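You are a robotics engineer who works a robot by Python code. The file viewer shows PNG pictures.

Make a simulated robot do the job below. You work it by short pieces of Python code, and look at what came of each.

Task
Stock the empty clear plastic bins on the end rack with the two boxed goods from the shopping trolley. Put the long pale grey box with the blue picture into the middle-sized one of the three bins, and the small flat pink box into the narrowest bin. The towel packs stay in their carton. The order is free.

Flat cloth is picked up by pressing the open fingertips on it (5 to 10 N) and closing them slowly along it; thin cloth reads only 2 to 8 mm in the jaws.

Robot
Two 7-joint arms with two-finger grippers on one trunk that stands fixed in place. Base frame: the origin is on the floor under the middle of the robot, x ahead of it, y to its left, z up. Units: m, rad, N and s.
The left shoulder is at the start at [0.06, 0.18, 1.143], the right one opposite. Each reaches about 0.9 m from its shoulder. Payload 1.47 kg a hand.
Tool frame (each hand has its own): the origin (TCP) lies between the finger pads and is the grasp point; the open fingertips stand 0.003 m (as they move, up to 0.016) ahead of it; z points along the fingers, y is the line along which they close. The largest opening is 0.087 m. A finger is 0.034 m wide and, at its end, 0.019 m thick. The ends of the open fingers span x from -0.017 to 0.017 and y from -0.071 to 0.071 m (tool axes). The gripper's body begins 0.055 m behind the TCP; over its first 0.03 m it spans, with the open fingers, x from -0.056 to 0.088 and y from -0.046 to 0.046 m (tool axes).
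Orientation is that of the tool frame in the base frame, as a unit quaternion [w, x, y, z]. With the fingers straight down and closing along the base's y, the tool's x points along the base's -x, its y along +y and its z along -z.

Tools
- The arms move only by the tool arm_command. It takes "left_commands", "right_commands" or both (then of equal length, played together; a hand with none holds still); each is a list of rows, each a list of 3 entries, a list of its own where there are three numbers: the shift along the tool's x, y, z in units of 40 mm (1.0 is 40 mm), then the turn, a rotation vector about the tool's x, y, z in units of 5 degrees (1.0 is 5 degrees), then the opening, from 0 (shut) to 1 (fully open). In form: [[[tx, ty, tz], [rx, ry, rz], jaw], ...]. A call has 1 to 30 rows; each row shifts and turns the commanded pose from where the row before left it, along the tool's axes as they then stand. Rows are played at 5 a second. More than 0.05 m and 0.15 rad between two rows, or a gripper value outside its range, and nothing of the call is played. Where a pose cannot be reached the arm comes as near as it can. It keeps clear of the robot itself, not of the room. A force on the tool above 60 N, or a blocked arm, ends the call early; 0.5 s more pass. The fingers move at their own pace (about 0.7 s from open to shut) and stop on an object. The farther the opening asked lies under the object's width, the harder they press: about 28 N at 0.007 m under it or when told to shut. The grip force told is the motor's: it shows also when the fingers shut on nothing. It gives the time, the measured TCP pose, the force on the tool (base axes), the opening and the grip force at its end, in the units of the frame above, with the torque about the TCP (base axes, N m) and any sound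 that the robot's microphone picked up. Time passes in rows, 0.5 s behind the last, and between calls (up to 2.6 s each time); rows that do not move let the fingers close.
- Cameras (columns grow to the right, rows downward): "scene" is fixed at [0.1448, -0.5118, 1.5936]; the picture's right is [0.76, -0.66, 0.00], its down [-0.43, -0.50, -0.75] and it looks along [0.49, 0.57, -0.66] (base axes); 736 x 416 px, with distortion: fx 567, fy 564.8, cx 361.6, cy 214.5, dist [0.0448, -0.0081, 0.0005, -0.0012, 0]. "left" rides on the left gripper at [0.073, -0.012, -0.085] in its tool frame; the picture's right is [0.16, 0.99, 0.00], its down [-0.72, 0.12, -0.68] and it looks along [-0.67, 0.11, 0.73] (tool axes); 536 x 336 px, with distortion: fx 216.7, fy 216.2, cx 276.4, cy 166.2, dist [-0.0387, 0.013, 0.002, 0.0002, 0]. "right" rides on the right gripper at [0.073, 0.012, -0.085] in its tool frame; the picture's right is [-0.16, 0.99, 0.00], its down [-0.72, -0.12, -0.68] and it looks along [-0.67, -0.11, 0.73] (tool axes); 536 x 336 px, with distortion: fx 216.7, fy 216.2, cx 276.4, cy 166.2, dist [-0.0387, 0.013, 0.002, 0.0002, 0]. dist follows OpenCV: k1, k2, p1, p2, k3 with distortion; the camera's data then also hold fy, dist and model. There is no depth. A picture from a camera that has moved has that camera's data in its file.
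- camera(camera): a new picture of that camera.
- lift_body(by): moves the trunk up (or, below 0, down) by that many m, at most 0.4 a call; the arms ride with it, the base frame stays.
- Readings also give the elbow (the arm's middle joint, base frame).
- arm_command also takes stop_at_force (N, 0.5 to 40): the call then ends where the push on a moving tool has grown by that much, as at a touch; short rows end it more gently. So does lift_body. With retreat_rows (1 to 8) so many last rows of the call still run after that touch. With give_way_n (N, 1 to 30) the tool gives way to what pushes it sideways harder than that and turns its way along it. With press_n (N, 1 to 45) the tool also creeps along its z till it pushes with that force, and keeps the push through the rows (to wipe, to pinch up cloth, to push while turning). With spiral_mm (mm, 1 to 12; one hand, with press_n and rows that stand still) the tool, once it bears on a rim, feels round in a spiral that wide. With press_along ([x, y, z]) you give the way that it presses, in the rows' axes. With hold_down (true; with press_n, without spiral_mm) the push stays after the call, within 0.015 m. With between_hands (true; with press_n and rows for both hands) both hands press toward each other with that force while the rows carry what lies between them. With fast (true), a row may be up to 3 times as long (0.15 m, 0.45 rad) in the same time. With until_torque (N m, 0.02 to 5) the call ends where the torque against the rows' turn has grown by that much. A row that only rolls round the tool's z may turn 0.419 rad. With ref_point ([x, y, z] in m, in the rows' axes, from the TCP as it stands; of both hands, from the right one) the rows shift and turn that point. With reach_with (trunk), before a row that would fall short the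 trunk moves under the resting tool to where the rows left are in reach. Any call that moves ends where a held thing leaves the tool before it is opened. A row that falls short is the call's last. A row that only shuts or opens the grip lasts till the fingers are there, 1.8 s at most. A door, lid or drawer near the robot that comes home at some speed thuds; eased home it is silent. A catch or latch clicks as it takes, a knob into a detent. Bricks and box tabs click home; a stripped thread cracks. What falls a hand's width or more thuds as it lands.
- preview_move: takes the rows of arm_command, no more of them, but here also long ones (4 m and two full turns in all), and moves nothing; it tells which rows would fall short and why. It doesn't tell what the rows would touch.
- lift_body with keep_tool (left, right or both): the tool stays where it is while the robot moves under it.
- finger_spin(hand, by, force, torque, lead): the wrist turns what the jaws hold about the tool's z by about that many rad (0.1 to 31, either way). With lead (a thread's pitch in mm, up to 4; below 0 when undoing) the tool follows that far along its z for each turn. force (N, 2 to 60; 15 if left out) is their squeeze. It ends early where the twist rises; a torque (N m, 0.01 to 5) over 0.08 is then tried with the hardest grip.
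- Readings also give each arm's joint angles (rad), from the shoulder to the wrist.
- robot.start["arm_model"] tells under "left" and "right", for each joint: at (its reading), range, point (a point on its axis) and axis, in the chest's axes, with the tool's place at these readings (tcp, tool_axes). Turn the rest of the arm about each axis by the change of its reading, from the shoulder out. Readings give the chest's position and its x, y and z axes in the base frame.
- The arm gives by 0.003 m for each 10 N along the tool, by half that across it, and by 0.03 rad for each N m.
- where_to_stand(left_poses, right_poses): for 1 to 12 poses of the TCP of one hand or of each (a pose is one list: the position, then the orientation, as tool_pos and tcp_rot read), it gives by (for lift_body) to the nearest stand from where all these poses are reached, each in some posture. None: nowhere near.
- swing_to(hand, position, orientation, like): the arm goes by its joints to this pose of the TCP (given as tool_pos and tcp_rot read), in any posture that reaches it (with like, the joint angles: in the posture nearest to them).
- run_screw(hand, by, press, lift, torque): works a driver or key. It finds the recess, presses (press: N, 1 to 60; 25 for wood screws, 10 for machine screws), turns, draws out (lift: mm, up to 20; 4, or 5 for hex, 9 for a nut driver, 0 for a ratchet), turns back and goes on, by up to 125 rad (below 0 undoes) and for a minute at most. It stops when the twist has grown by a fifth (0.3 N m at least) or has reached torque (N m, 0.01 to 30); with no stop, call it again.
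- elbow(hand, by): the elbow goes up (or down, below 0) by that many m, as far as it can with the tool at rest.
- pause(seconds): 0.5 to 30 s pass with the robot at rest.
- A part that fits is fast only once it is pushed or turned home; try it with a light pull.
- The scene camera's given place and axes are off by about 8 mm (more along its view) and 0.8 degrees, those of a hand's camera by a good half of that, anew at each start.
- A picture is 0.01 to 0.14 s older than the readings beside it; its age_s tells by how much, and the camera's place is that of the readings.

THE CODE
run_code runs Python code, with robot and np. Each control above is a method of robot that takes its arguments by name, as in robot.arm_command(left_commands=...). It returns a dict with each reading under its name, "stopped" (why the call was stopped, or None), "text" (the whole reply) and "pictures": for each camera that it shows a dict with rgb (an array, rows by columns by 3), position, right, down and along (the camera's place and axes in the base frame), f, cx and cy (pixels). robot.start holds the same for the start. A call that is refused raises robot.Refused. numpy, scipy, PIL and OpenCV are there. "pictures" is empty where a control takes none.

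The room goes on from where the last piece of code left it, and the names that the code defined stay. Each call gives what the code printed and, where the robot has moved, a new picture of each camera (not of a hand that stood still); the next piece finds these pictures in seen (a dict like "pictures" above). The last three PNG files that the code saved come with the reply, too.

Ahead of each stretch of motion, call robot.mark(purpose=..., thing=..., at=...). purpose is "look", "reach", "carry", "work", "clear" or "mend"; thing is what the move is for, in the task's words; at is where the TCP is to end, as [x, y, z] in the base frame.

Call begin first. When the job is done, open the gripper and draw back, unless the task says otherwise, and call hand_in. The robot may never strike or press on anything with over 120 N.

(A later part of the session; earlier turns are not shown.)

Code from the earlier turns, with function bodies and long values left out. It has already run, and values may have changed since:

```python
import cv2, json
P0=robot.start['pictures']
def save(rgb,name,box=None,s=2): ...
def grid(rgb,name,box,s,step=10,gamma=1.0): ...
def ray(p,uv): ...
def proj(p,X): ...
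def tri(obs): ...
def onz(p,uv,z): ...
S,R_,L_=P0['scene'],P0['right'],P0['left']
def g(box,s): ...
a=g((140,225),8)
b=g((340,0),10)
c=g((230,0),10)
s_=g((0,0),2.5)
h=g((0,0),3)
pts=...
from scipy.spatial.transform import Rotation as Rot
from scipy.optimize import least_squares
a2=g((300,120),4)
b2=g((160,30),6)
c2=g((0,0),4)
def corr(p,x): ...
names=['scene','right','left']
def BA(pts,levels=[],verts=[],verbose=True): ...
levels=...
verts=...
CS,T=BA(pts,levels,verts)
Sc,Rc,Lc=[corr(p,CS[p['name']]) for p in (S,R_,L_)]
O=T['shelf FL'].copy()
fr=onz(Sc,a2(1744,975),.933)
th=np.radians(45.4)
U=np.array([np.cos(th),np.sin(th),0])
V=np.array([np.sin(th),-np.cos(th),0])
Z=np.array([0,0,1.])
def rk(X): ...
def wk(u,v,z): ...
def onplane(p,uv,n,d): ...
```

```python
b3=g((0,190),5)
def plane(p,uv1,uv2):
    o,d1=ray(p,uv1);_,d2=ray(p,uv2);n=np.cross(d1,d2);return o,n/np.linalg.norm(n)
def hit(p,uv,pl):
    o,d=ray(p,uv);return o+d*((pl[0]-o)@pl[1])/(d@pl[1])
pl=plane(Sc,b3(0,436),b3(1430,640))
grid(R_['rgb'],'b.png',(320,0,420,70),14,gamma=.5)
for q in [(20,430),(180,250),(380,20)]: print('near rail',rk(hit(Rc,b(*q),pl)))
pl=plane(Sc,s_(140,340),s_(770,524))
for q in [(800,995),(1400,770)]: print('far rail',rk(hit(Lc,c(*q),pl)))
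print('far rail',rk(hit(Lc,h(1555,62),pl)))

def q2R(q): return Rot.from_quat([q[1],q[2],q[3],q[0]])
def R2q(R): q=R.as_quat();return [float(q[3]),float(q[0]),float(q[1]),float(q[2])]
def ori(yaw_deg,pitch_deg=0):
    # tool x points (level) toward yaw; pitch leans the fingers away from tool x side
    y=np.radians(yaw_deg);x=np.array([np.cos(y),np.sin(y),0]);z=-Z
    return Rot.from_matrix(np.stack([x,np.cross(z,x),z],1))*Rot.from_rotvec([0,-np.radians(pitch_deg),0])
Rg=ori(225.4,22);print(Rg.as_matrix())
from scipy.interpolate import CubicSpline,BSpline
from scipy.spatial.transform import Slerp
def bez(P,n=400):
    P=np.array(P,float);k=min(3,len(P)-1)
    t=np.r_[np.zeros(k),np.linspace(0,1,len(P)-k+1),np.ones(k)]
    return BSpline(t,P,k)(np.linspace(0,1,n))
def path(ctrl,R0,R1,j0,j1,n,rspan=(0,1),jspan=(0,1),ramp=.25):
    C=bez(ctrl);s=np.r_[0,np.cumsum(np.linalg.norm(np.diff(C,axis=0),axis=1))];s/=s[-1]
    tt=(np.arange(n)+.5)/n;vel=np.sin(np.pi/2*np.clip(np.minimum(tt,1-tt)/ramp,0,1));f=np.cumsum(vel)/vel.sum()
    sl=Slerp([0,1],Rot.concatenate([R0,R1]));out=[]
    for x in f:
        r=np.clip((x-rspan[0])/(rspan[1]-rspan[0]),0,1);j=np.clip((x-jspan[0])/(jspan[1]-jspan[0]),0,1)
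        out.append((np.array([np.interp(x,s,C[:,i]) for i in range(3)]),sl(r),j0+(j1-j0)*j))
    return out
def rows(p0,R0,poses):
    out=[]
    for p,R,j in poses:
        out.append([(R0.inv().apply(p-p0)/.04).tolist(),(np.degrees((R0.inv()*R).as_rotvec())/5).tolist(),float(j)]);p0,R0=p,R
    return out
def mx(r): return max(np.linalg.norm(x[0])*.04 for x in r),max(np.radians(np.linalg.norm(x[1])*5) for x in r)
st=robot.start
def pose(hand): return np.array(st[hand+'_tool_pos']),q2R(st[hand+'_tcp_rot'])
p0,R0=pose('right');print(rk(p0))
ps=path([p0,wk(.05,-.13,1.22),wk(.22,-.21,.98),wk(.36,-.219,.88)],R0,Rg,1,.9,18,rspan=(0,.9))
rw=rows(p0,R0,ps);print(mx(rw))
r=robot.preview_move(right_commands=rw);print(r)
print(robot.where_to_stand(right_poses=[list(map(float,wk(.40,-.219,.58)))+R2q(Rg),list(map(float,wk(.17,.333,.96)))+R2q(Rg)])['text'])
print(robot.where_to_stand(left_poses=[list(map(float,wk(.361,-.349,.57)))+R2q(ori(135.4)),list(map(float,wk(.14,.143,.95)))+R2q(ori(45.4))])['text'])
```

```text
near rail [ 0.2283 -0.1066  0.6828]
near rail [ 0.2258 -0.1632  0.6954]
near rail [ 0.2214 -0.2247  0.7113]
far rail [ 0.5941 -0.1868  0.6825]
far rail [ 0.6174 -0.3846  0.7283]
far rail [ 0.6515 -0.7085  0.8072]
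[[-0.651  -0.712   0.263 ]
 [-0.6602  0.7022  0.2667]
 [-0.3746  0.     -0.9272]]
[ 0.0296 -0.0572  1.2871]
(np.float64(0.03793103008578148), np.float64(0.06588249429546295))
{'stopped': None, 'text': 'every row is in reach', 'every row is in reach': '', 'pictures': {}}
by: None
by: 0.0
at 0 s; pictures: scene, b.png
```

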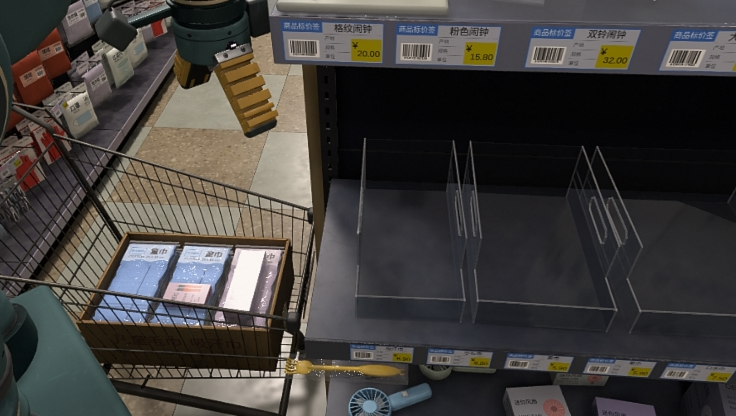

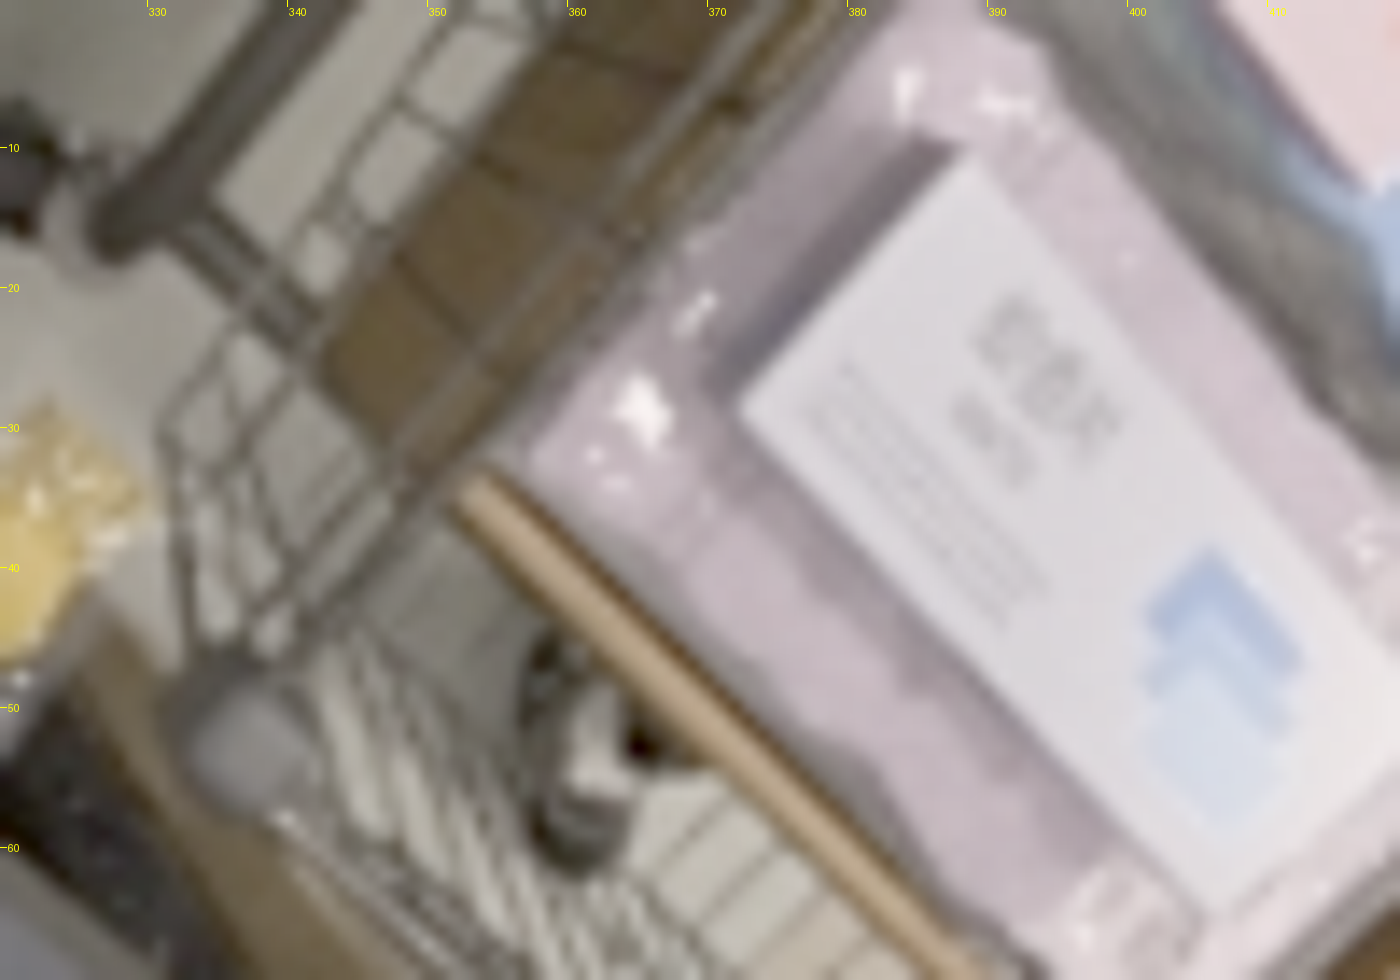

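```python
AM=robot.start['arm_model']
def fk(hand,q,cz=1.1433):
    m=AM[hand];Rr=np.eye(3);t=np.zeros(3);P=[]
    for i in range(7):
        p=np.array(m['point'][i]);ax=np.array(m['axis'][i]);ax=ax/np.linalg.norm(ax)
        P.append(Rr@p+t)
        Ri=cv2.Rodrigues(ax*(q[i]-m['at'][i]))[0]
        t=t+Rr@(p-Ri@p);Rr=Rr@Ri
    c0=np.array([.0305,.0004,cz])
    return Rr@np.array(m['tcp'])+t+c0,Rr@np.array(m['tool_axes']).T,np.array(P)+c0
def ik(hand,p,R,q0,cz=1.1433,w=.003):
    rg=np.array(AM[hand]['range']);Rm=R.as_matrix();q0=np.clip(q0,rg[:,0]+.021,rg[:,1]-.021)
    def f(q):
        t,M,_=fk(hand,q,cz);return np.r_[t-p,.3*Rot.from_matrix(M@Rm.T).as_rotvec(),w*(q-q0)]
    o=least_squares(f,q0,bounds=(rg[:,0]+.02,rg[:,1]-.02));return o.x,np.linalg.norm(o.fun[:6])
def P7(p,R): return list(map(float,p))+R2q(R)
qr=np.array(st['right_joint angles']);ql=np.array(st['left_joint angles'])
for pit in (15,22,28,35,45):
    for uu in (.40,.38):
        Rg=ori(225.4,pit);q,e=ik('right',wk(uu,-.219,.58),Rg,qr,1.0033)
        print('right grasp',pit,uu,robot.where_to_stand(right_poses=[P7(wk(uu,-.219,.58),Rg)])['text'],q.round(2),round(e,4))
    q,e=ik('right',wk(.17,.333,.96),Rg,qr,1.0033)
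    print('right place',pit,robot.where_to_stand(right_poses=[P7(wk(.17,.333,.96),Rg)])['text'],q.round(2),round(e,4))
    q,e=ik('left',wk(.15,.32,.96),Rg,ql,1.14)
    print('left place',pit,robot.where_to_stand(left_poses=[P7(wk(.15,.32,.96),Rg)])['text'],q.round(2),round(e,4))
```

```text
right grasp 15 0.4 by: None [-0.66  1.89  0.11  0.58 -0.55  0.69  0.23] 0.0003
right grasp 15 0.38 by: None [-0.65  1.79  0.09  0.8  -0.62  0.58  0.34] 0.0001
right place 15 by: None [ 0.1   1.05  0.23  0.62 -0.37  1.31 -0.76] 0.0003
left place 15 by: None [-0.58  1.66 -0.12  0.22 -0.44  1.31  1.44] 0.0653
right grasp 22 0.4 by: None [-0.67  1.8   0.05  0.8  -0.65  0.45  0.39] 0.0001
right grasp 22 0.38 by: None [-0.69  1.74  0.01  0.96 -0.7   0.36  0.49] 0.0001
right place 22 by: 0.0 [ 0.17  0.97  0.31  0.79 -0.34  1.15 -0.76] 0.0002
left place 22 by: None [-0.61  1.67 -0.17  0.22 -0.5   1.3   1.48] 0.0621
right grasp 28 0.4 by: None [-0.72  1.77 -0.06  0.92 -0.69  0.25  0.53] 0.0001
right grasp 28 0.38 by: -0.1 [-0.77  1.72 -0.14  1.06 -0.64  0.15  0.58] 0.0001
right place 28 by: 0.0 [ 0.24  0.93  0.38  0.9  -0.32  1.02 -0.79] 0.0001
left place 28 by: None [-0.63  1.69 -0.22  0.22 -0.56  1.29  1.52] 0.0599
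right grasp 35 0.4 by: -0.1 [-0.84  1.77 -0.27  1.02 -0.48  0.01  0.55] 0.0001
right grasp 35 0.38 by: -0.1 [-0.88  1.73 -0.32  1.15 -0.37 -0.08  0.5 ] 0.0001
right place 35 by: 0.0 [ 0.33  0.9   0.48  1.01 -0.29  0.89 -0.82] 0.0001
left place 35 by: None [-0.66  1.72 -0.27  0.22 -0.63  1.29  1.56] 0.0581
right grasp 45 0.4 by: -0.1 [-0.92  1.79 -0.39  1.12 -0.12 -0.27  0.33] 0.0001
right grasp 45 0.38 by: -0.1 [-0.93  1.76 -0.37  1.23 -0.08 -0.34  0.28] 0.0001
right place 45 by: 0.0 [ 0.48  0.91  0.67  1.13 -0.29  0.73 -0.88] 0.0001
left place 45 by: None [-0.69  1.75 -0.35  0.22 -0.72  1.29  1.63] 0.0569
at 0 s; pictures: scene
```

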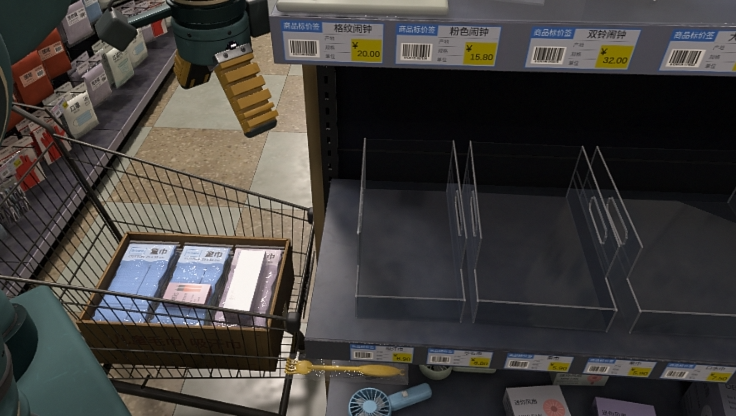

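```python
def show(r,hands=('left','right')):
    global st
    st=r
    print('stopped',r['stopped'],'clock',r['clock'],'chest',r.get('chest position'),r.get('trunk travel left (down, up)'))
    for hd in hands:
        p,R=pose(hd);M=R.as_matrix()
        print(hd,'uvz',rk(p),'xyaw',np.degrees(np.arctan2(M[1,0],M[0,0])).round(1),'z',np.array([M[:,2]@U,M[:,2]@V,M[2,2]]),'F',r[hd+'_wrist_force'],'M',r[hd+'_moment'],'w',r[hd+'_grip_width'],r[hd+'_grasp_force'],'q',r[hd+'_joint angles'],'elbow',rk(r[hd+'_elbow']))
    ex={k:v for k,v in r.items() if k not in robot.start}
    if ex: print(ex)
Rg=ori(225.4,25)
p0,R0=pose('right');tgt=wk(.39,-.219,.85)
ps=path([p0,wk(.04,-.14,1.23),wk(.24,-.215,.97),tgt],R0,Rg,1,.9,17,rspan=(0,.9))
rw=rows(p0,R0,ps);print(mx(rw))
pv=robot.preview_move(right_commands=rw)['text'];print(pv)
if pv.startswith('every'):
    robot.mark(purpose='reach',thing='long pale grey box',at=wk(.39,-.219,.58).tolist())
    show(robot.arm_command(right_commands=rw))
```

```text
(np.float64(0.04329564330799842), np.float64(0.0715892651671125))
every row is in reach
stopped None clock 4.0 chest [0.0305, 0.0004, 1.1433] [-0.143, 0.087]
left uvz [ 0.2977 -0.2584  1.3213] xyaw -179.9 z [ 0.  0. -1.] F [-0.2, 0.3, 0.0] M [-0.01, -0.01, -0.01] w 0.0869 0.2 q [-0.052, 0.003, 0.005, 1.614, -0.349, 1.548, 0.072] elbow [ 0.0698 -0.5092  1.4852]
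right uvz [ 0.3909 -0.2165  0.8508] xyaw -134.8 z [ 0.4246  0.0027 -0.9054] F [0.0, -0.2, 0.4] M [0.0, -0.04, 0.01] w 0.0786 1.7 q [-0.681, 1.445, 0.108, 1.19, -0.869, 0.424, 0.628] elbow [ 0.05   -0.1474  1.2322]
{"right joints allow a turn about the tool's z of": [3.665, -3.84]}
at 4 s; pictures: scene, right
```

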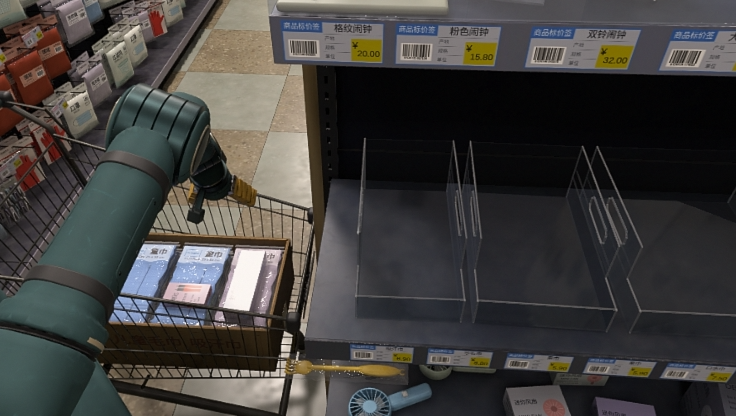

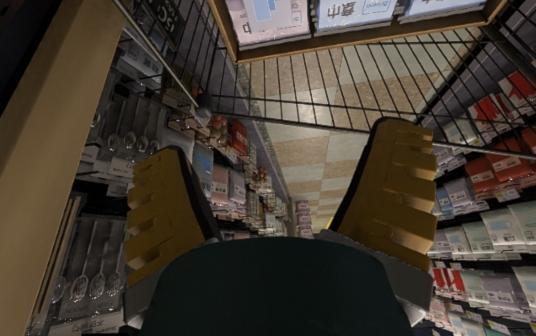

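```python
def keep(n):
    p=dict(seen[n]);p['name']=n;return p
R1_=keep('right');S1=keep('scene');st1=st
show(robot.lift_body(by=-0.14))
```

```text
stopped None clock 6.2 chest [0.0301, -0.0006, 1.0043] [-0.003, 0.227]
left uvz [ 0.298  -0.2582  1.1811] xyaw 180.0 z [ 0.  0. -1.] F [0.4, 0.3, -1.2] M [-0.02, 0.0, 0.01] w 0.0869 0.0 q [-0.086, 0.003, -0.024, 1.613, -0.349, 1.55, 0.073] elbow [ 0.0685 -0.5078  1.3468]
right uvz [ 0.3903 -0.2176  0.712 ] xyaw -134.8 z [ 0.4246  0.0027 -0.9054] F [-0.7, 0.2, 0.0] M [-0.01, -0.02, 0.02] w 0.0786 1.6 q [-0.674, 1.443, 0.122, 1.192, -0.895, 0.431, 0.644] elbow [ 0.0478 -0.1435  1.0919]
at 6 s; pictures: scene, right, left
```

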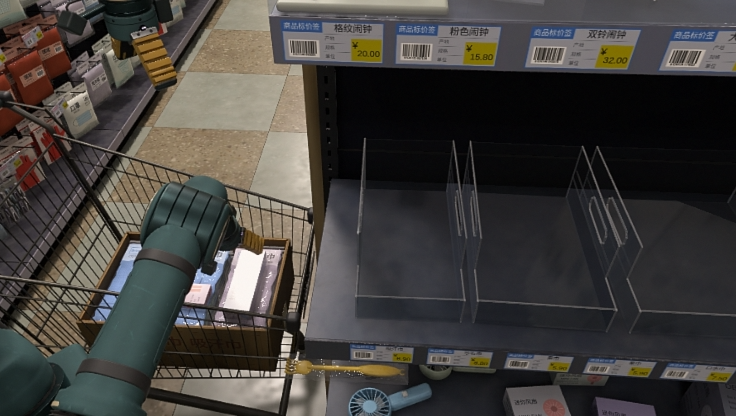

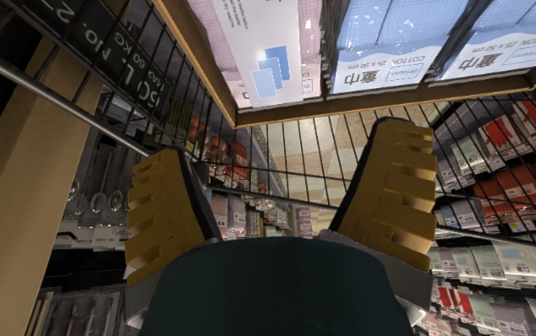

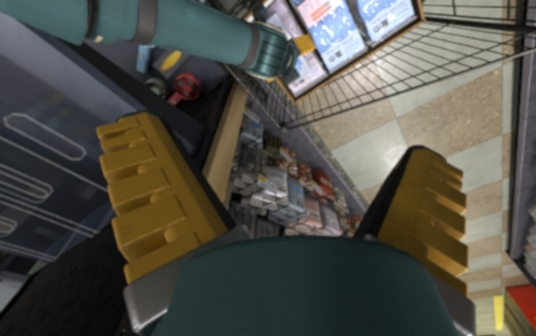

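```python
R2_=keep('right');S2=keep('scene');L2_=keep('left');st2=st
grid(R1_['rgb'],'a.png',(215,0,425,80),8)
grid(R2_['rgb'],'b.png',(195,0,445,140),7)
grid(L2_['rgb'],'c.png',(250,0,440,110),8,gamma=1.5)
for p in (R1_,R2_,L2_):
    pc=corr(p,CS[p['name']])
    print({k:proj(pc,T[k])[0].round(1).tolist() for k in ['grey far-left','grey far-right','carton far-right','mid towel far-right','mid towel far-left','pink far-right','carton far-left']})
```

```text
{'grey far-left': [297.1, 26.7], 'grey far-right': [256.3, 35.0], 'carton far-right': [240.0, 64.2], 'mid towel far-right': [321.3, 32.2], 'mid towel far-left': [396.8, 19.4], 'pink far-right': [340.2, -88.1], 'carton far-left': [493.5, 23.0]}
{'grey far-left': [308.4, 104.7], 'grey far-right': [258.5, 112.6], 'carton far-right': [239.0, 129.8], 'mid towel far-right': [334.8, 97.1], 'mid towel far-left': [424.2, 84.5], 'pink far-right': [372.1, -4.1], 'carton far-left': [538.4, 90.4]}
{'grey far-left': [312.1, 70.7], 'grey far-right': [295.7, 82.6], 'carton far-right': [294.7, 102.3], 'mid towel far-right': [329.2, 70.1], 'mid towel far-left': [365.8, 45.7], 'pink far-right': [308.6, 27.4], 'carton far-left': [423.4, 18.7]}
at 6 s; pictures: a.png, b.png, c.png
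```

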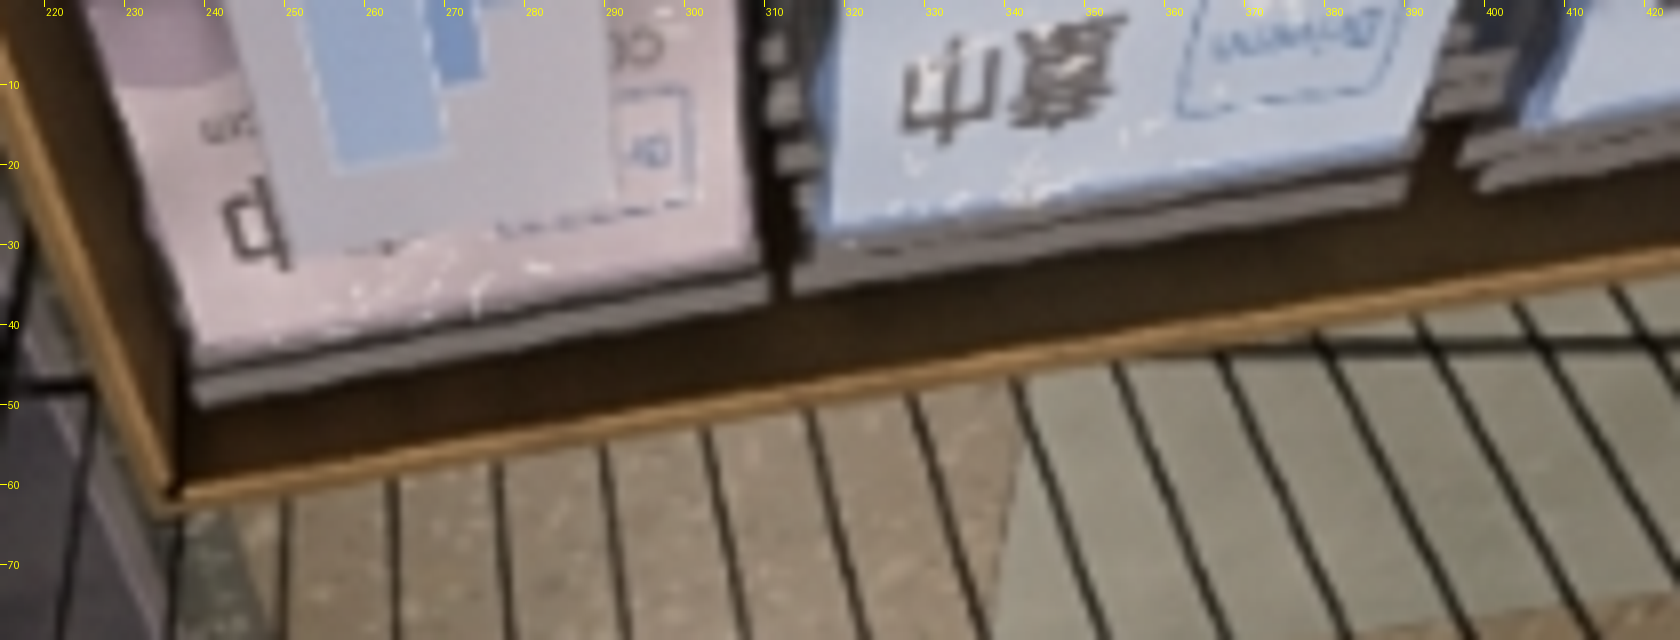

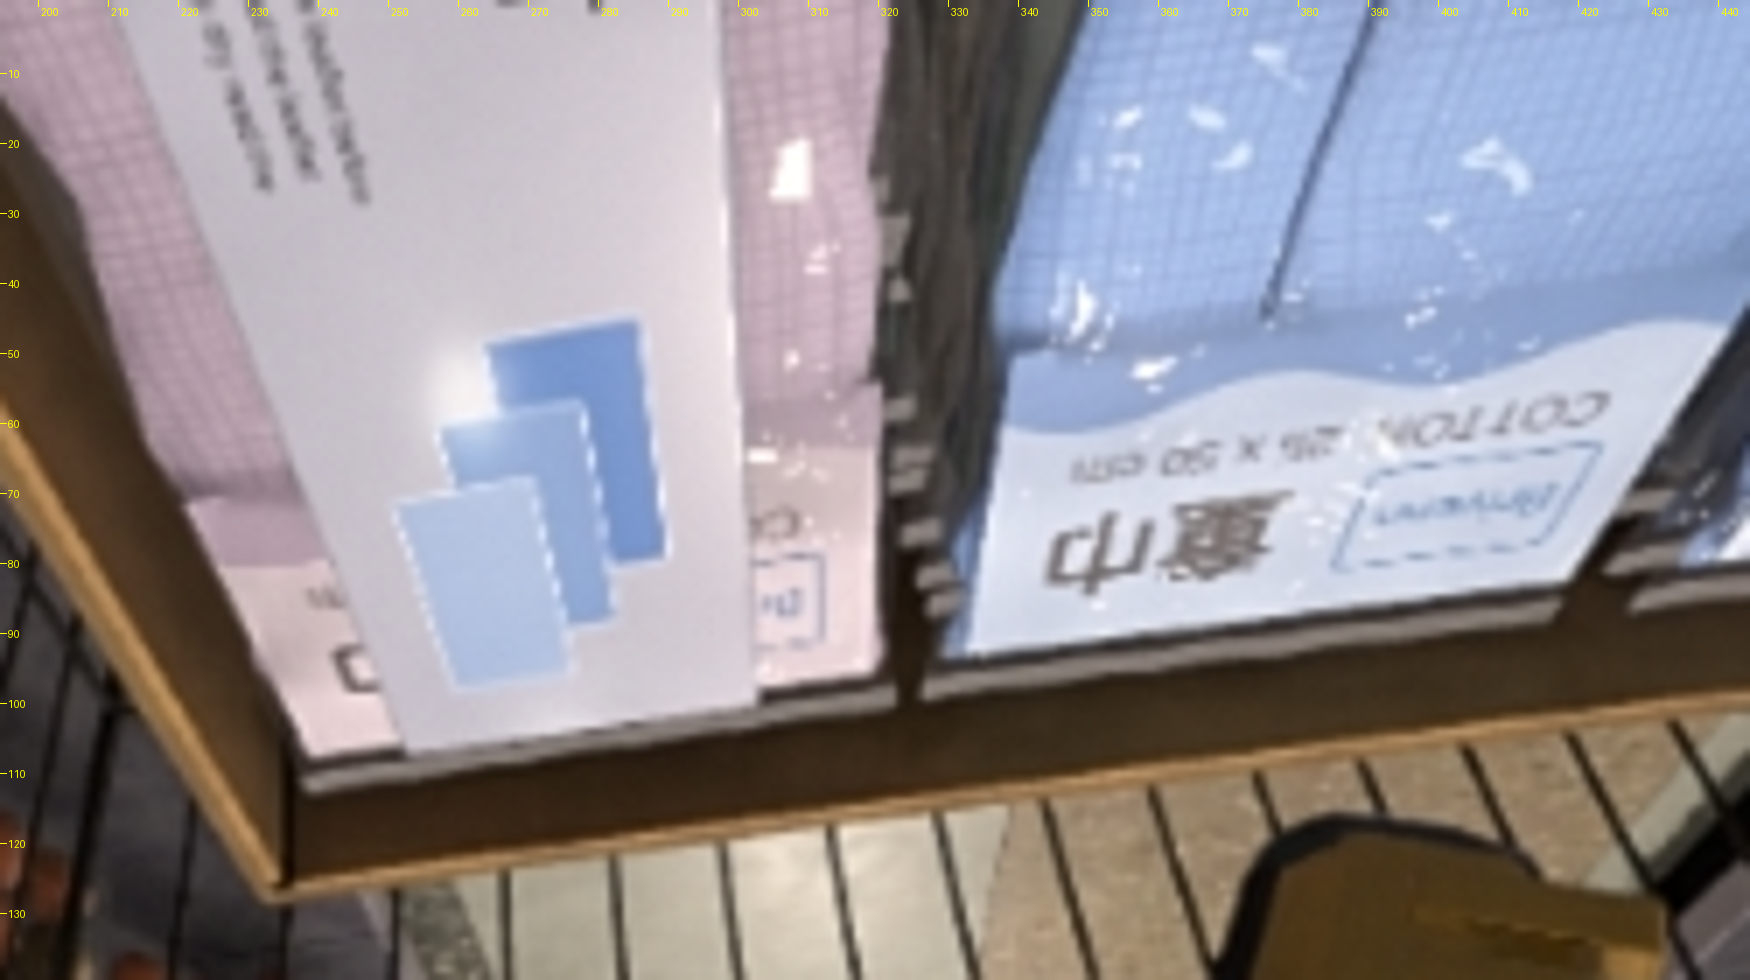

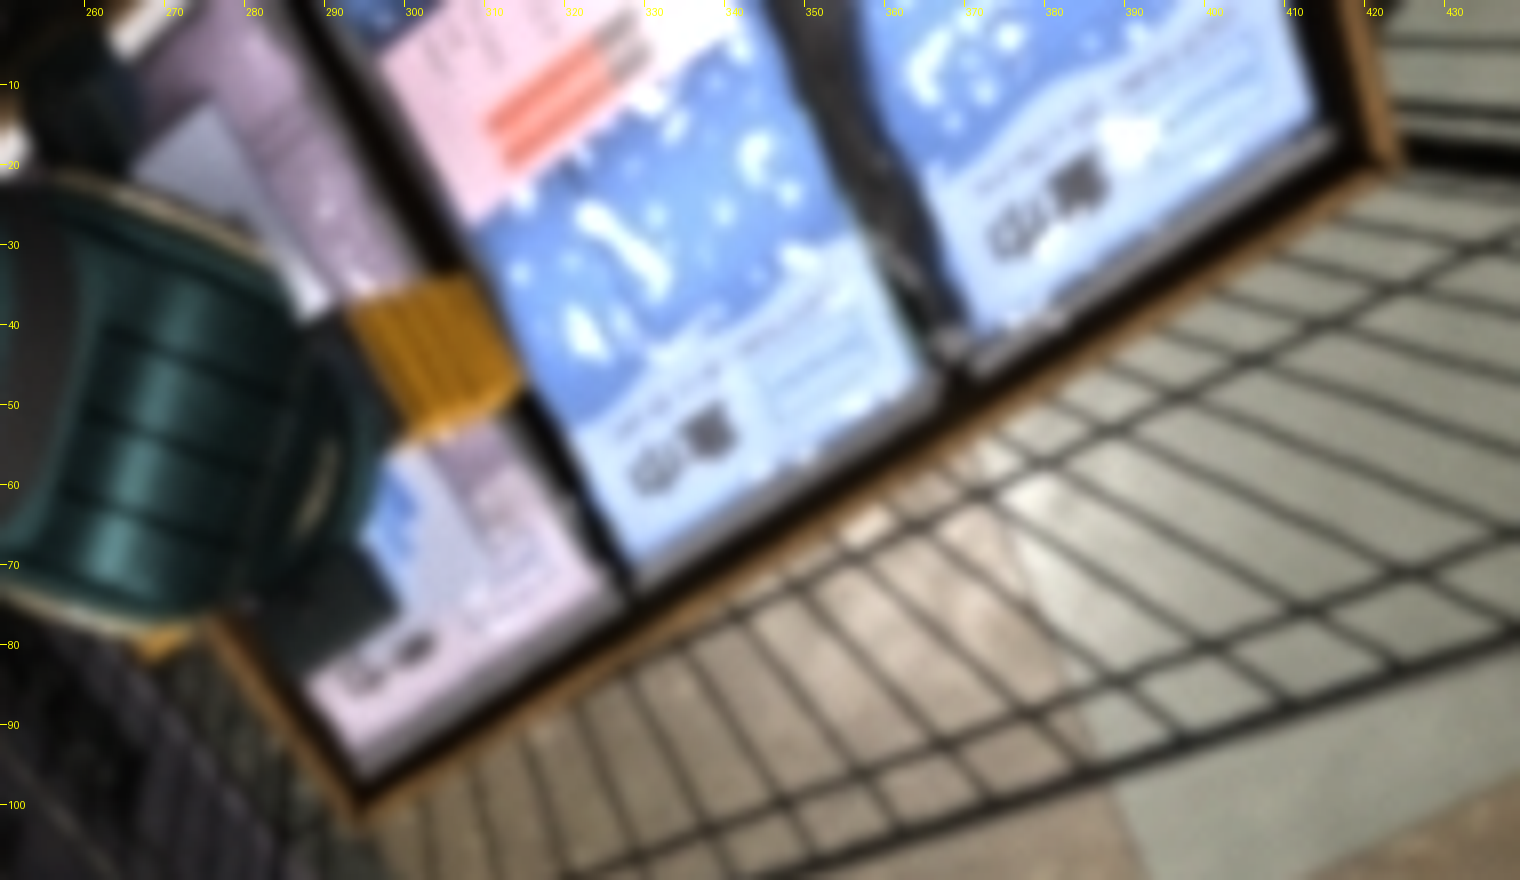

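```python
a4=g((215,0),8);b4=g((195,0),7);c4=g((250,0),8)
pts['grey far-left']+=[(R1_,a4(620,200)),(R2_,b4(758,704))]
pts['grey far-right']+=[(R1_,a4(292,262)),(R2_,b4(408,758))]
pts['grey near-left']+=[(L2_,c4(208,104))]
pts['carton far-right']+=[(R1_,a4(165,503)),(R2_,b4(274,894)),(L2_,c4(358,816))]
pts['mid towel far-right']+=[(R1_,a4(822,238)),(R2_,b4(948,660)),(L2_,c4(634,570))]
pts['mid towel far-left']+=[(R1_,a4(1418,138)),(R2_,b4(1572,577)),(L2_,c4(930,368))]
pts['carton far-left']+=[(L2_,c4(1393,163))]
pts['pink far-right']+=[(L2_,c4(470,228))]
pts['pic1']=[(R1_,a4(336,172)),(R2_,b4(455,692)),(R_,b(672,603))]
pts['pic2']=[(R1_,a4(447,152)),(R2_,b4(573,676))]
pts['pic3']=[(R1_,a4(484,80)),(R2_,b4(667,556)),(R_,b(735,472))]
pts['pic4']=[(R2_,b4(639,318)),(R_,b(664,385))]
pts['seam']=[(R2_,b4(1266,318)),(R_,b(969,187)),(S,a(528,345))]
pts['purple far-left']=[(R1_,a4(756,250)),(R2_,b4(880,672)),(R_,b(922,487)),(S,a(770,187)),(L2_,c4(605,577))]
levels[-1]=levels[-1]+['pic1','pic2','pic3','pic4']
CS,T=BA(pts,levels,verts)
for k in T: print(k,rk(T[k]))
```

```text
{'scene': array([ 0.0134, -0.0013, -0.0009, -0.0093,  0.0082,  0.005 ]), 'right': array([ 0.0026,  0.0001,  0.0015, -0.0017, -0.0032,  0.0027]), 'left': array([-0.0034,  0.0019,  0.0082, -0.0124, -0.0037,  0.0087])}
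grey far-left [0.5912 0.423  0.5883] [[0.2, 0.2], [0.3, -0.3], [0.3, -0.0], [-0.3, 0.1]]
grey far-right [0.6345 0.38   0.5886] [[0.2, 0.6], [-0.1, 0.7], [0.3, -0.6], [0.3, 0.1], [-0.1, 0.1]]
grey near-right [0.5008 0.247  0.5885] [[-0.0, 0.0], [-0.2, -0.1], [0.2, 0.1]]
grey near-left [0.4591 0.2901 0.5887] [[0.3, 0.3], [0.1, 0.3], [0.2, -0.1], [0.2, -0.2]]
pink far-right [0.4823 0.3845 0.5767] [[0.2, -0.3], [-0.4, 0.1], [0.2, -0.2], [0.2, -0.3]]
carton far-right [0.7107 0.3924 0.5702] [[-0.2, 0.4], [-0.3, 0.2], [-0.4, 0.3], [0.2, -0.1], [0.2, -0.0], [-0.1, 0.8]]
carton near-right [0.5093 0.189  0.5697] [[0.1, -0.4], [-0.4, -0.6], [0.0, 0.1]]
mid towel far-right [0.5927 0.4842 0.5488] [[-0.1, -0.1], [-0.1, -0.4], [0.1, -0.3], [-0.4, 0.5], [-0.2, -0.1], [0.3, -0.7]]
mid towel far-left [0.5054 0.5694 0.5507] [[-0.6, -0.2], [-0.1, -0.1], [-0.3, 0.2], [0.3, 0.2], [-0.2, -0.3], [-0.4, 0.3]]
carton far-left [0.4132 0.6909 0.5697] [[0.1, -0.3], [0.1, 0.2], [-0.2, -0.5]]
shelf FL [ 0.4167 -0.1054  0.9284] [[-0.1, -0.3], [-0.4, 0.0]]
shelf BL [0.676  0.1543 0.9284] [[-0.1, -0.1], [0.6, -0.4], [-0.9, 0.6]]
bin1 FL top [ 0.4927 -0.128   0.9805] [[0.1, 0.0], [-0.1, -0.1], [0.1, 0.0]]
bin1 FR top [ 0.6024 -0.2328  0.9795] [[0.1, -0.1], [0.5, 0.7], [-0.2, -0.6]]
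bin1 BL top [0.7005 0.0865 1.0453] [[0.1, -0.1], [0.0, -0.2]]
bin1 BR top [ 0.8093 -0.0185  1.0448] [[-0.0, -0.1], [-0.0, 0.2]]
bin2 BL top [ 0.829  -0.0393  1.0451] [[-0.1, 0.1], [-0.0, 0.2]]
bin2 FL top [ 0.6148 -0.2455  0.9801] [[0.0, -0.1], [-0.1, -0.1]]
bin1 L step top [ 0.5335 -0.0861  1.0457] [[0.0, 0.0], [-0.0, -0.0], [0.1, -0.1]]
bin1 L step low [ 0.5335 -0.0859  0.9804] [[0.2, 0.0], [0.0, -0.5], [-0.0, 0.2]]
trolley far corner [0.763  0.3583 0.6562] [[-0.3, 0.6], [0.6, -0.1], [-0.6, 1.6]]
trolley near corner [0.5388 0.1267 0.645 ] [[0.1, -0.1], [0.0, -0.2]]
bin1 FL bot [ 0.493  -0.1281  0.9299] [[-0.0, 0.5], [0.5, 0.1]]
bin1 BR bot [ 0.8095 -0.0185  0.9297] [[0.2, 0.2], [0.2, -0.5]]
bin1 R step top [ 0.6422 -0.1913  1.0453] [[0.1, -0.3], [-0.1, 0.1], [0.1, -0.6]]
bin1 R step low [ 0.6421 -0.1912  0.98  ] [[-0.0, 0.1], [0.0, 0.1], [-0.0, 0.1]]
bin2 L step top [ 0.6565 -0.2053  1.0451] [[-0.2, 0.1], [-0.2, 0.1], [0.1, 0.2]]
bin2 L step low [ 0.6562 -0.2053  0.9804] [[-0.3, 0.3], [-0.3, -0.2], [0.1, 0.7]]
bin2 BR top [ 0.9578 -0.174   1.0456] [[0.1, -0.1], [0.2, -0.6]]
bin3 BL top [ 0.9765 -0.1895  1.0447] [[-0.0, -0.2], [-0.2, -0.1]]
bin2 R step low [ 0.7858 -0.3396  0.9801] [[-0.1, 0.1], [-0.0, 0.3]]
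pic1 [0.6154 0.3776 0.5885] [[0.2, -0.1], [-0.1, -0.1], [-0.0, 0.3]]
pic2 [0.6018 0.3918 0.5885] [[0.1, 0.1], [-0.1, -0.1]]
pic3 [0.5769 0.3901 0.5872] [[5.2, -7.7], [-0.9, 2.1], [0.1, 0.7]]
pic4 [0.5441 0.3592 0.5884] [[0.0, -0.0], [0.0, 0.1]]
seam [0.5083 0.4604 0.5534] [[0.0, -0.1], [0.1, -0.2], [0.3, -0.3]]
purple far-left [0.6005 0.4725 0.5516] [[-0.1, 0.1], [0.2, -0.1], [-0.5, 0.0], [-0.5, 0.0], [-0.1, 0.5]]
grey far-left [ 0.5014 -0.2407  0.5883]
grey far-right [ 0.5012 -0.1797  0.5886]
grey near-right [ 0.3126 -0.1815  0.5885]
grey near-left [ 0.314  -0.2414  0.5887]
pink far-right [ 0.3975 -0.2912  0.5767]
carton far-right [ 0.5635 -0.1341  0.5702]
carton near-right [ 0.2773 -0.1347  0.5697]
mid towel far-right [ 0.546  -0.2826  0.5488]
mid towel far-left [ 0.5454 -0.4046  0.5507]
carton far-left [ 0.5672 -0.5556  0.5697]
shelf FL [0.0027 0.0061 0.9284]
shelf BL [0.3696 0.0083 0.9284]
bin1 FL top [0.0399 0.076  0.9805]
bin1 FR top [0.0423 0.2277 0.9795]
bin1 BL top [0.3385 0.0734 1.0453]
bin1 BR top [0.3401 0.2246 1.0448]
bin2 BL top [0.3392 0.2532 1.0451]
bin2 FL top [0.042  0.2455 0.9801]
bin1 L step top [0.0984 0.0757 1.0457]
bin1 L step low [0.0986 0.0755 0.9804]
trolley far corner [ 0.576  -0.0729  0.6562]
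trolley near corner [ 0.2536 -0.0699  0.645 ]
bin1 FL bot [0.0401 0.0763 0.9299]
bin1 BR bot [0.3404 0.2247 0.9297]
bin1 R step top [0.0998 0.227  1.0453]
bin1 R step low [0.0998 0.2268 0.98  ]
bin2 L step top [0.0999 0.247  1.0451]
bin2 L step low [0.0997 0.2468 0.9804]
bin2 BR top [0.3338 0.4395 1.0456]
bin3 BL top [0.3359 0.4637 1.0447]
bin2 R step low [0.0951 0.4334 0.9801]
pic1 [ 0.4861 -0.1915  0.5885]
pic2 [ 0.4867 -0.2112  0.5885]
pic3 [ 0.468  -0.2278  0.5872]
pic4 [ 0.4229 -0.2295  0.5884]
seam [ 0.4699 -0.3259  0.5534]
purple far-left [ 0.5432 -0.2688  0.5516]
at 6 s; pictures: none, as the robot has not moved
```

```python
pts['pic3']=[(R2_,b4(667,556)),(R_,b(735,472))]
CS,T=BA(pts,levels,verts,False)
gc=np.mean([rk(T[k]) for k in T if k.startswith('grey')],0);print(gc,CS)
p0,R0=pose('right')
gu=.398
full=path([p0,wk(gu,gc[1],.68),wk(gu,gc[1],.574)],R0,Rg,.9,.9,8)
pv=robot.preview_move(right_commands=rows(p0,R0,full))['text'];print(pv)
if pv.startswith('every'):
    ps=path([p0,wk(gu,gc[1],.69),wk(gu,gc[1],.615)],R0,Rg,.9,.9,6)
    robot.mark(purpose='reach',thing='long pale grey box',at=wk(gu,gc[1],.574).tolist())
    show(robot.arm_command(right_commands=rows(p0,R0,ps)),['right'])
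```

```text
[ 0.4067 -0.2107  0.5894] {'scene': array([ 0.0134, -0.002 , -0.0006, -0.0095,  0.008 ,  0.0039]), 'right': array([ 0.0026, -0.    ,  0.0013, -0.0026, -0.0027,  0.0011]), 'left': array([-0.0036,  0.0017,  0.008 , -0.0125, -0.0033,  0.0077])}
every row is in reach
stopped None clock 8.2 chest [0.0302, -0.0005, 1.0041] [-0.003, 0.227]
right uvz [ 0.397  -0.2105  0.6147] xyaw -134.4 z [ 0.4224 -0.0042 -0.9064] F [-0.5, 0.0, 0.6] M [0.02, 0.01, 0.01] w 0.0786 2.1 q [-0.634, 1.679, 0.101, 0.983, -0.899, 0.377, 0.588] elbow [ 0.0642 -0.1513  1.006 ]
{"right joints allow a turn about the tool's z of": [3.665, -3.665]}
at 8 s; pictures: scene, right
```

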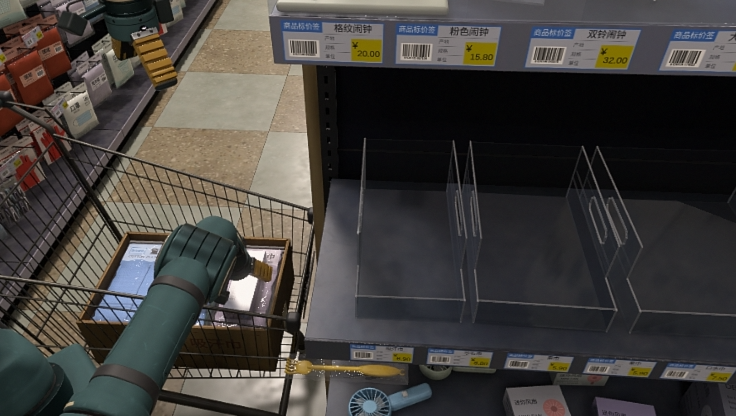

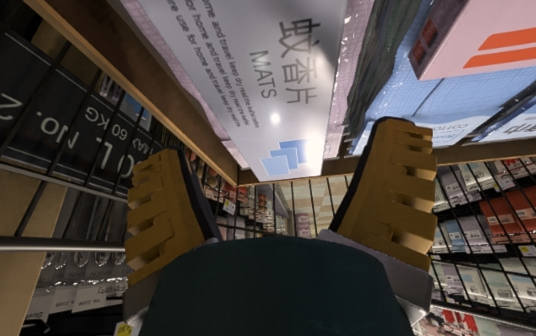

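```python
R3_=keep('right');S3=keep('scene');st3=st
grid(R3_['rgb'],'a.png',(110,0,400,200),6)
grid(R3_['rgb'],'b.png',(376,0,536,160),7)
```

```text
at 8 s; pictures: a.png, b.png
```

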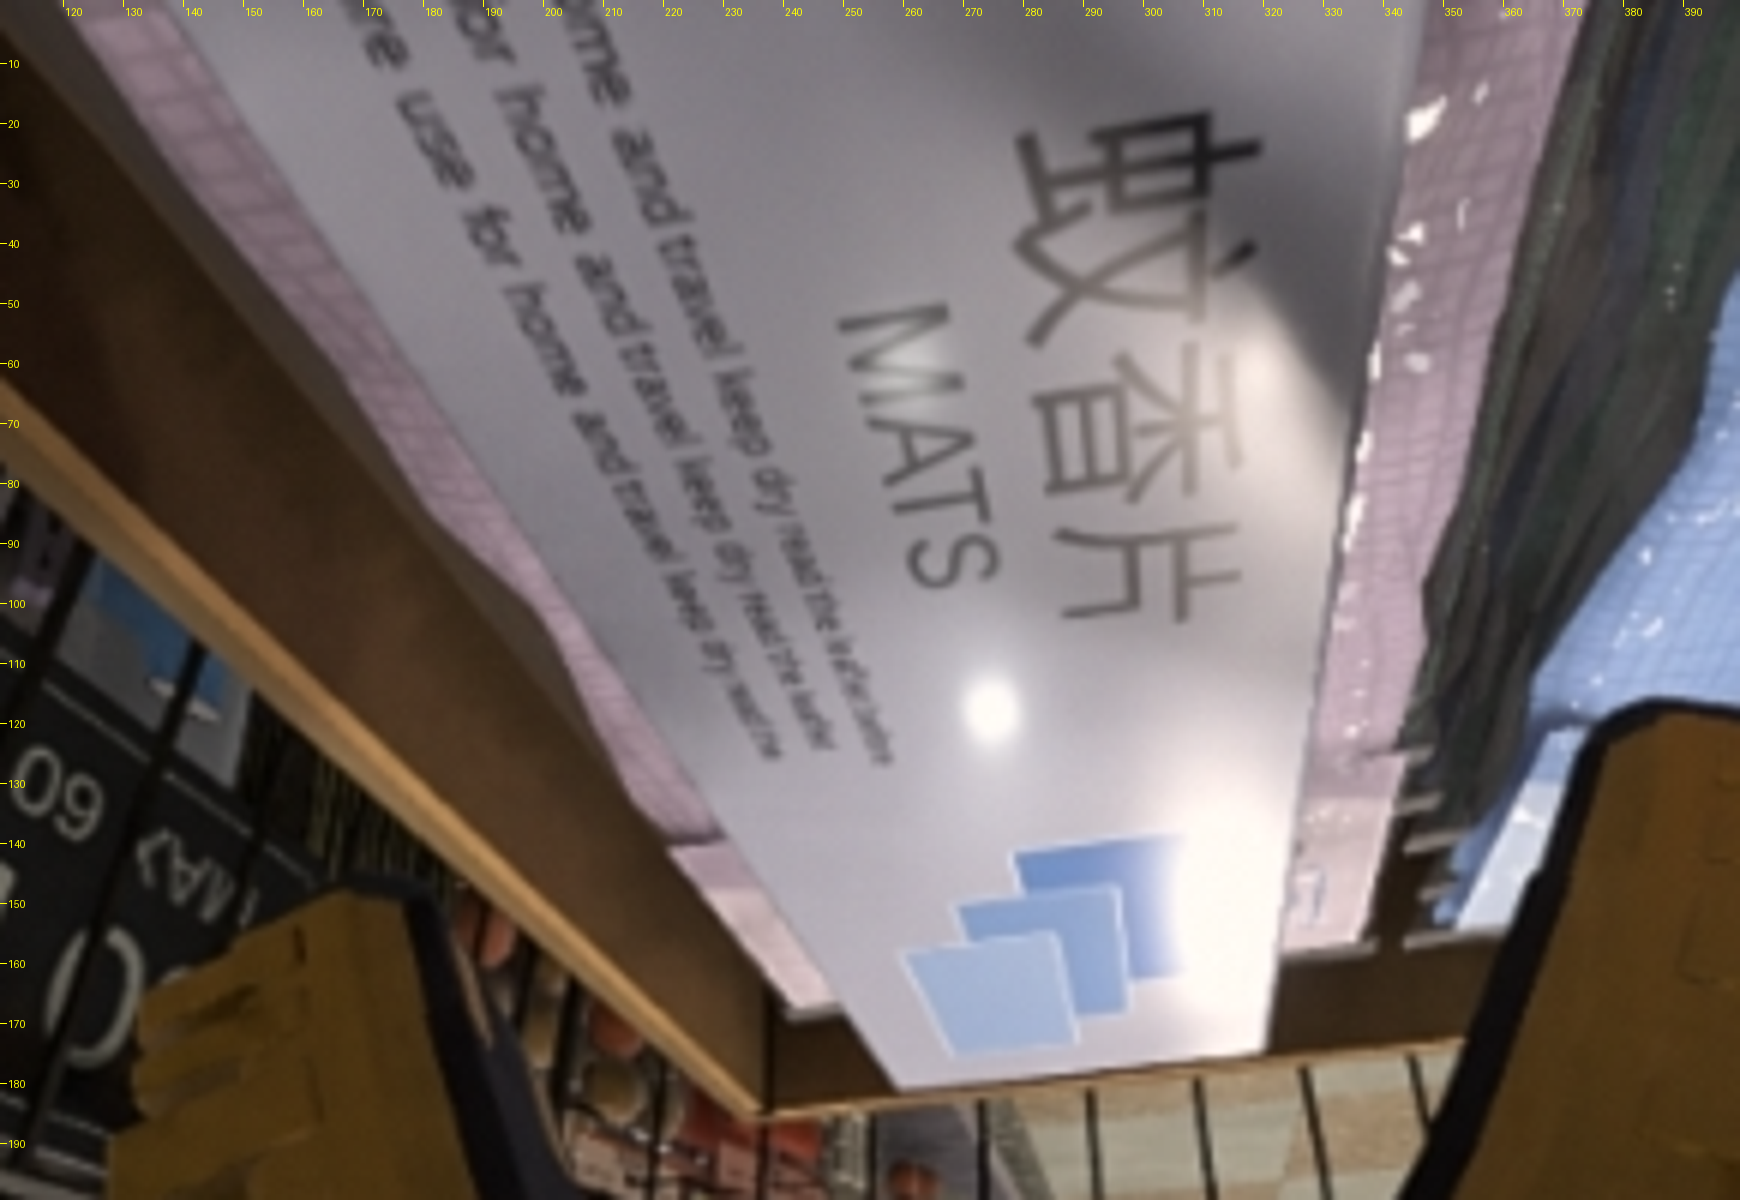

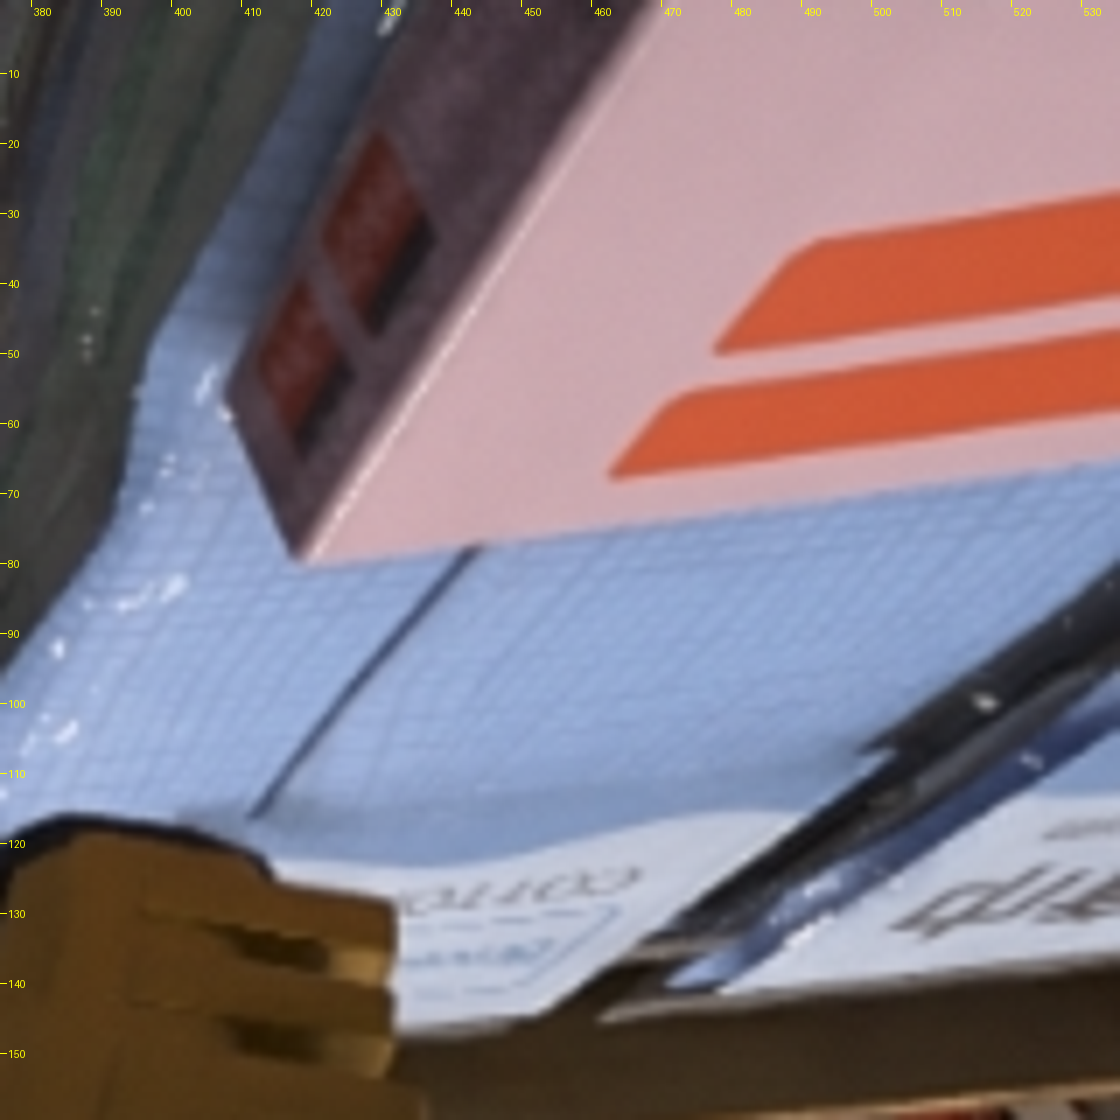

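```python
a5=g((110,0),6);b5=g((376,0),7)
pts['grey far-left']+=[(R3_,a5(1266,1050))]
pts['grey far-right']+=[(R3_,a5(898,1091))]
pts['carton far-right']+=[(R3_,a5(755,1116))]
pts['pic1']+=[(R3_,a5(952,1056))];pts['pic2']+=[(R3_,a5(1077,1043))]
pts['pic5']=[(R3_,a5(902,951)),(R2_,b4(393,503))]
pts['pic6']=[(R3_,a5(1011,853)),(R2_,b4(485,343)),(R_,b(612,438))]
pts['txt1']=[(R3_,a5(772,756)),(R2_,b4(266,190))]
pts['txt3']=[(R3_,a5(886,762)),(R2_,b4(364,203))]
pts['seam']+=[(R3_,b5(254,818))]
pts['pink far-right']+=[(R3_,b5(300,564))]
levels[-1]=levels[-1]+['pic5','pic6','txt1','txt3']
CS,T=BA(pts,levels,verts,False);print(CS)
for k in T: print(k,rk(T[k]))
pc=corr(R3_,CS['right']);zt=T['pic5'][2]
print('edges',[rk(onz(pc,a5(*q),zt)) for q in [(160,0),(500,495),(1424,0),(1345,480)]])
print('pink bottom',rk(onplane(pc,b5(222,392),U,rk(T['pink far-right'])[0])))
print('pink edges',[rk(onz(pc,b5(*q),T['pink far-right'][2])) for q in [(650,0),(1120,459)]])
```

```text
{'scene': array([ 0.0131, -0.0019,  0.0003, -0.0097,  0.0081,  0.0045]), 'right': array([ 0.0025,  0.0001,  0.0018, -0.0016, -0.0029,  0.0017]), 'left': array([-0.0041,  0.0017,  0.008 , -0.0121, -0.0035,  0.0084])}
grey far-left [ 0.4999 -0.2407  0.5898]
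grey far-right [ 0.4999 -0.1797  0.5899]
grey near-right [ 0.3114 -0.1813  0.5904]
grey near-left [ 0.3128 -0.2411  0.5905]
pink far-right [ 0.3958 -0.2915  0.5775]
carton far-right [ 0.5629 -0.1342  0.5706]
carton near-right [ 0.2767 -0.1347  0.5703]
mid towel far-right [ 0.5451 -0.2823  0.5494]
mid towel far-left [ 0.545  -0.4043  0.5506]
carton far-left [ 0.5661 -0.5552  0.5702]
shelf FL [0.0025 0.006  0.9293]
shelf BL [0.3686 0.008  0.9292]
bin1 FL top [0.0397 0.0756 0.9813]
bin1 FR top [0.0422 0.227  0.9803]
bin1 BL top [0.3375 0.0728 1.0459]
bin1 BR top [0.3393 0.2237 1.0453]
bin2 BL top [0.3383 0.2523 1.0457]
bin2 FL top [0.0419 0.2447 0.9808]
bin1 L step top [0.0981 0.0753 1.0463]
bin1 L step low [0.0982 0.0751 0.9812]
trolley far corner [ 0.5747 -0.0732  0.657 ]
trolley near corner [ 0.2526 -0.07    0.6465]
bin1 FL bot [0.0399 0.0759 0.9308]
bin1 BR bot [0.3395 0.2238 0.9306]
bin1 R step top [0.0996 0.2262 1.046 ]
bin1 R step low [0.0995 0.226  0.9808]
bin2 L step top [0.0996 0.2461 1.0458]
bin2 L step low [0.0994 0.2459 0.9812]
bin2 BR top [0.3331 0.4382 1.0462]
bin3 BL top [0.3352 0.4623 1.0454]
bin2 R step low [0.0949 0.4322 0.981 ]
pic1 [ 0.4846 -0.1916  0.5902]
pic2 [ 0.4852 -0.2112  0.5902]
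pic3 [ 0.462  -0.2288  0.5902]
pic4 [ 0.4213 -0.2292  0.5904]
seam [ 0.4671 -0.3241  0.5567]
purple far-left [ 0.5424 -0.2686  0.5522]
pic5 [ 0.4433 -0.1924  0.5905]
pic6 [ 0.4207 -0.2097  0.5908]
txt1 [ 0.3965 -0.1901  0.5906]
txt3 [ 0.4002 -0.2003  0.5906]
edges [array([ 0.3273, -0.1815,  0.5905]), array([ 0.3602, -0.1816,  0.5905]), array([ 0.3385, -0.2418,  0.5905]), array([ 0.3717, -0.2411,  0.5905])]
pink bottom [ 0.3958 -0.2913  0.5586]
pink edges [array([ 0.3544, -0.2913,  0.5775]), array([ 0.3968, -0.351 ,  0.5775])]
at 8 s; pictures: none, as the robot has not moved
```

```python
p0,R0=pose('right');G=wk(.399,-.211,.579)
ps=path([p0,G],R0,Rg,.9,.9,4)+[(G,Rg,.9),(G,Rg,.55),(G,Rg,.55)]
robot.mark(purpose='reach',thing='long pale grey box',at=G.tolist())
show(robot.arm_command(right_commands=rows(p0,R0,ps)),['right'])
```

```text
stopped None clock 10.3 chest [0.0302, -0.0005, 1.0041] [-0.003, 0.227]
right uvz [ 0.3999 -0.2089  0.5786] xyaw -134.9 z [ 0.4204  0.0036 -0.9073] F [0.4, -0.4, -0.1] M [-0.04, -0.02, -0.04] w 0.0649 24.1 q [-0.614, 1.789, 0.115, 0.853, -0.888, 0.393, 0.546] elbow [ 0.0606 -0.1568  0.9654]
{'left_mean force': [0.04, 0.19, 0.13], 'right_mean force': [-0.09, 0.27, 0.0], "right joints allow a turn about the tool's z of": [3.491, -3.665]}
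at 10 s; pictures: scene, right
```

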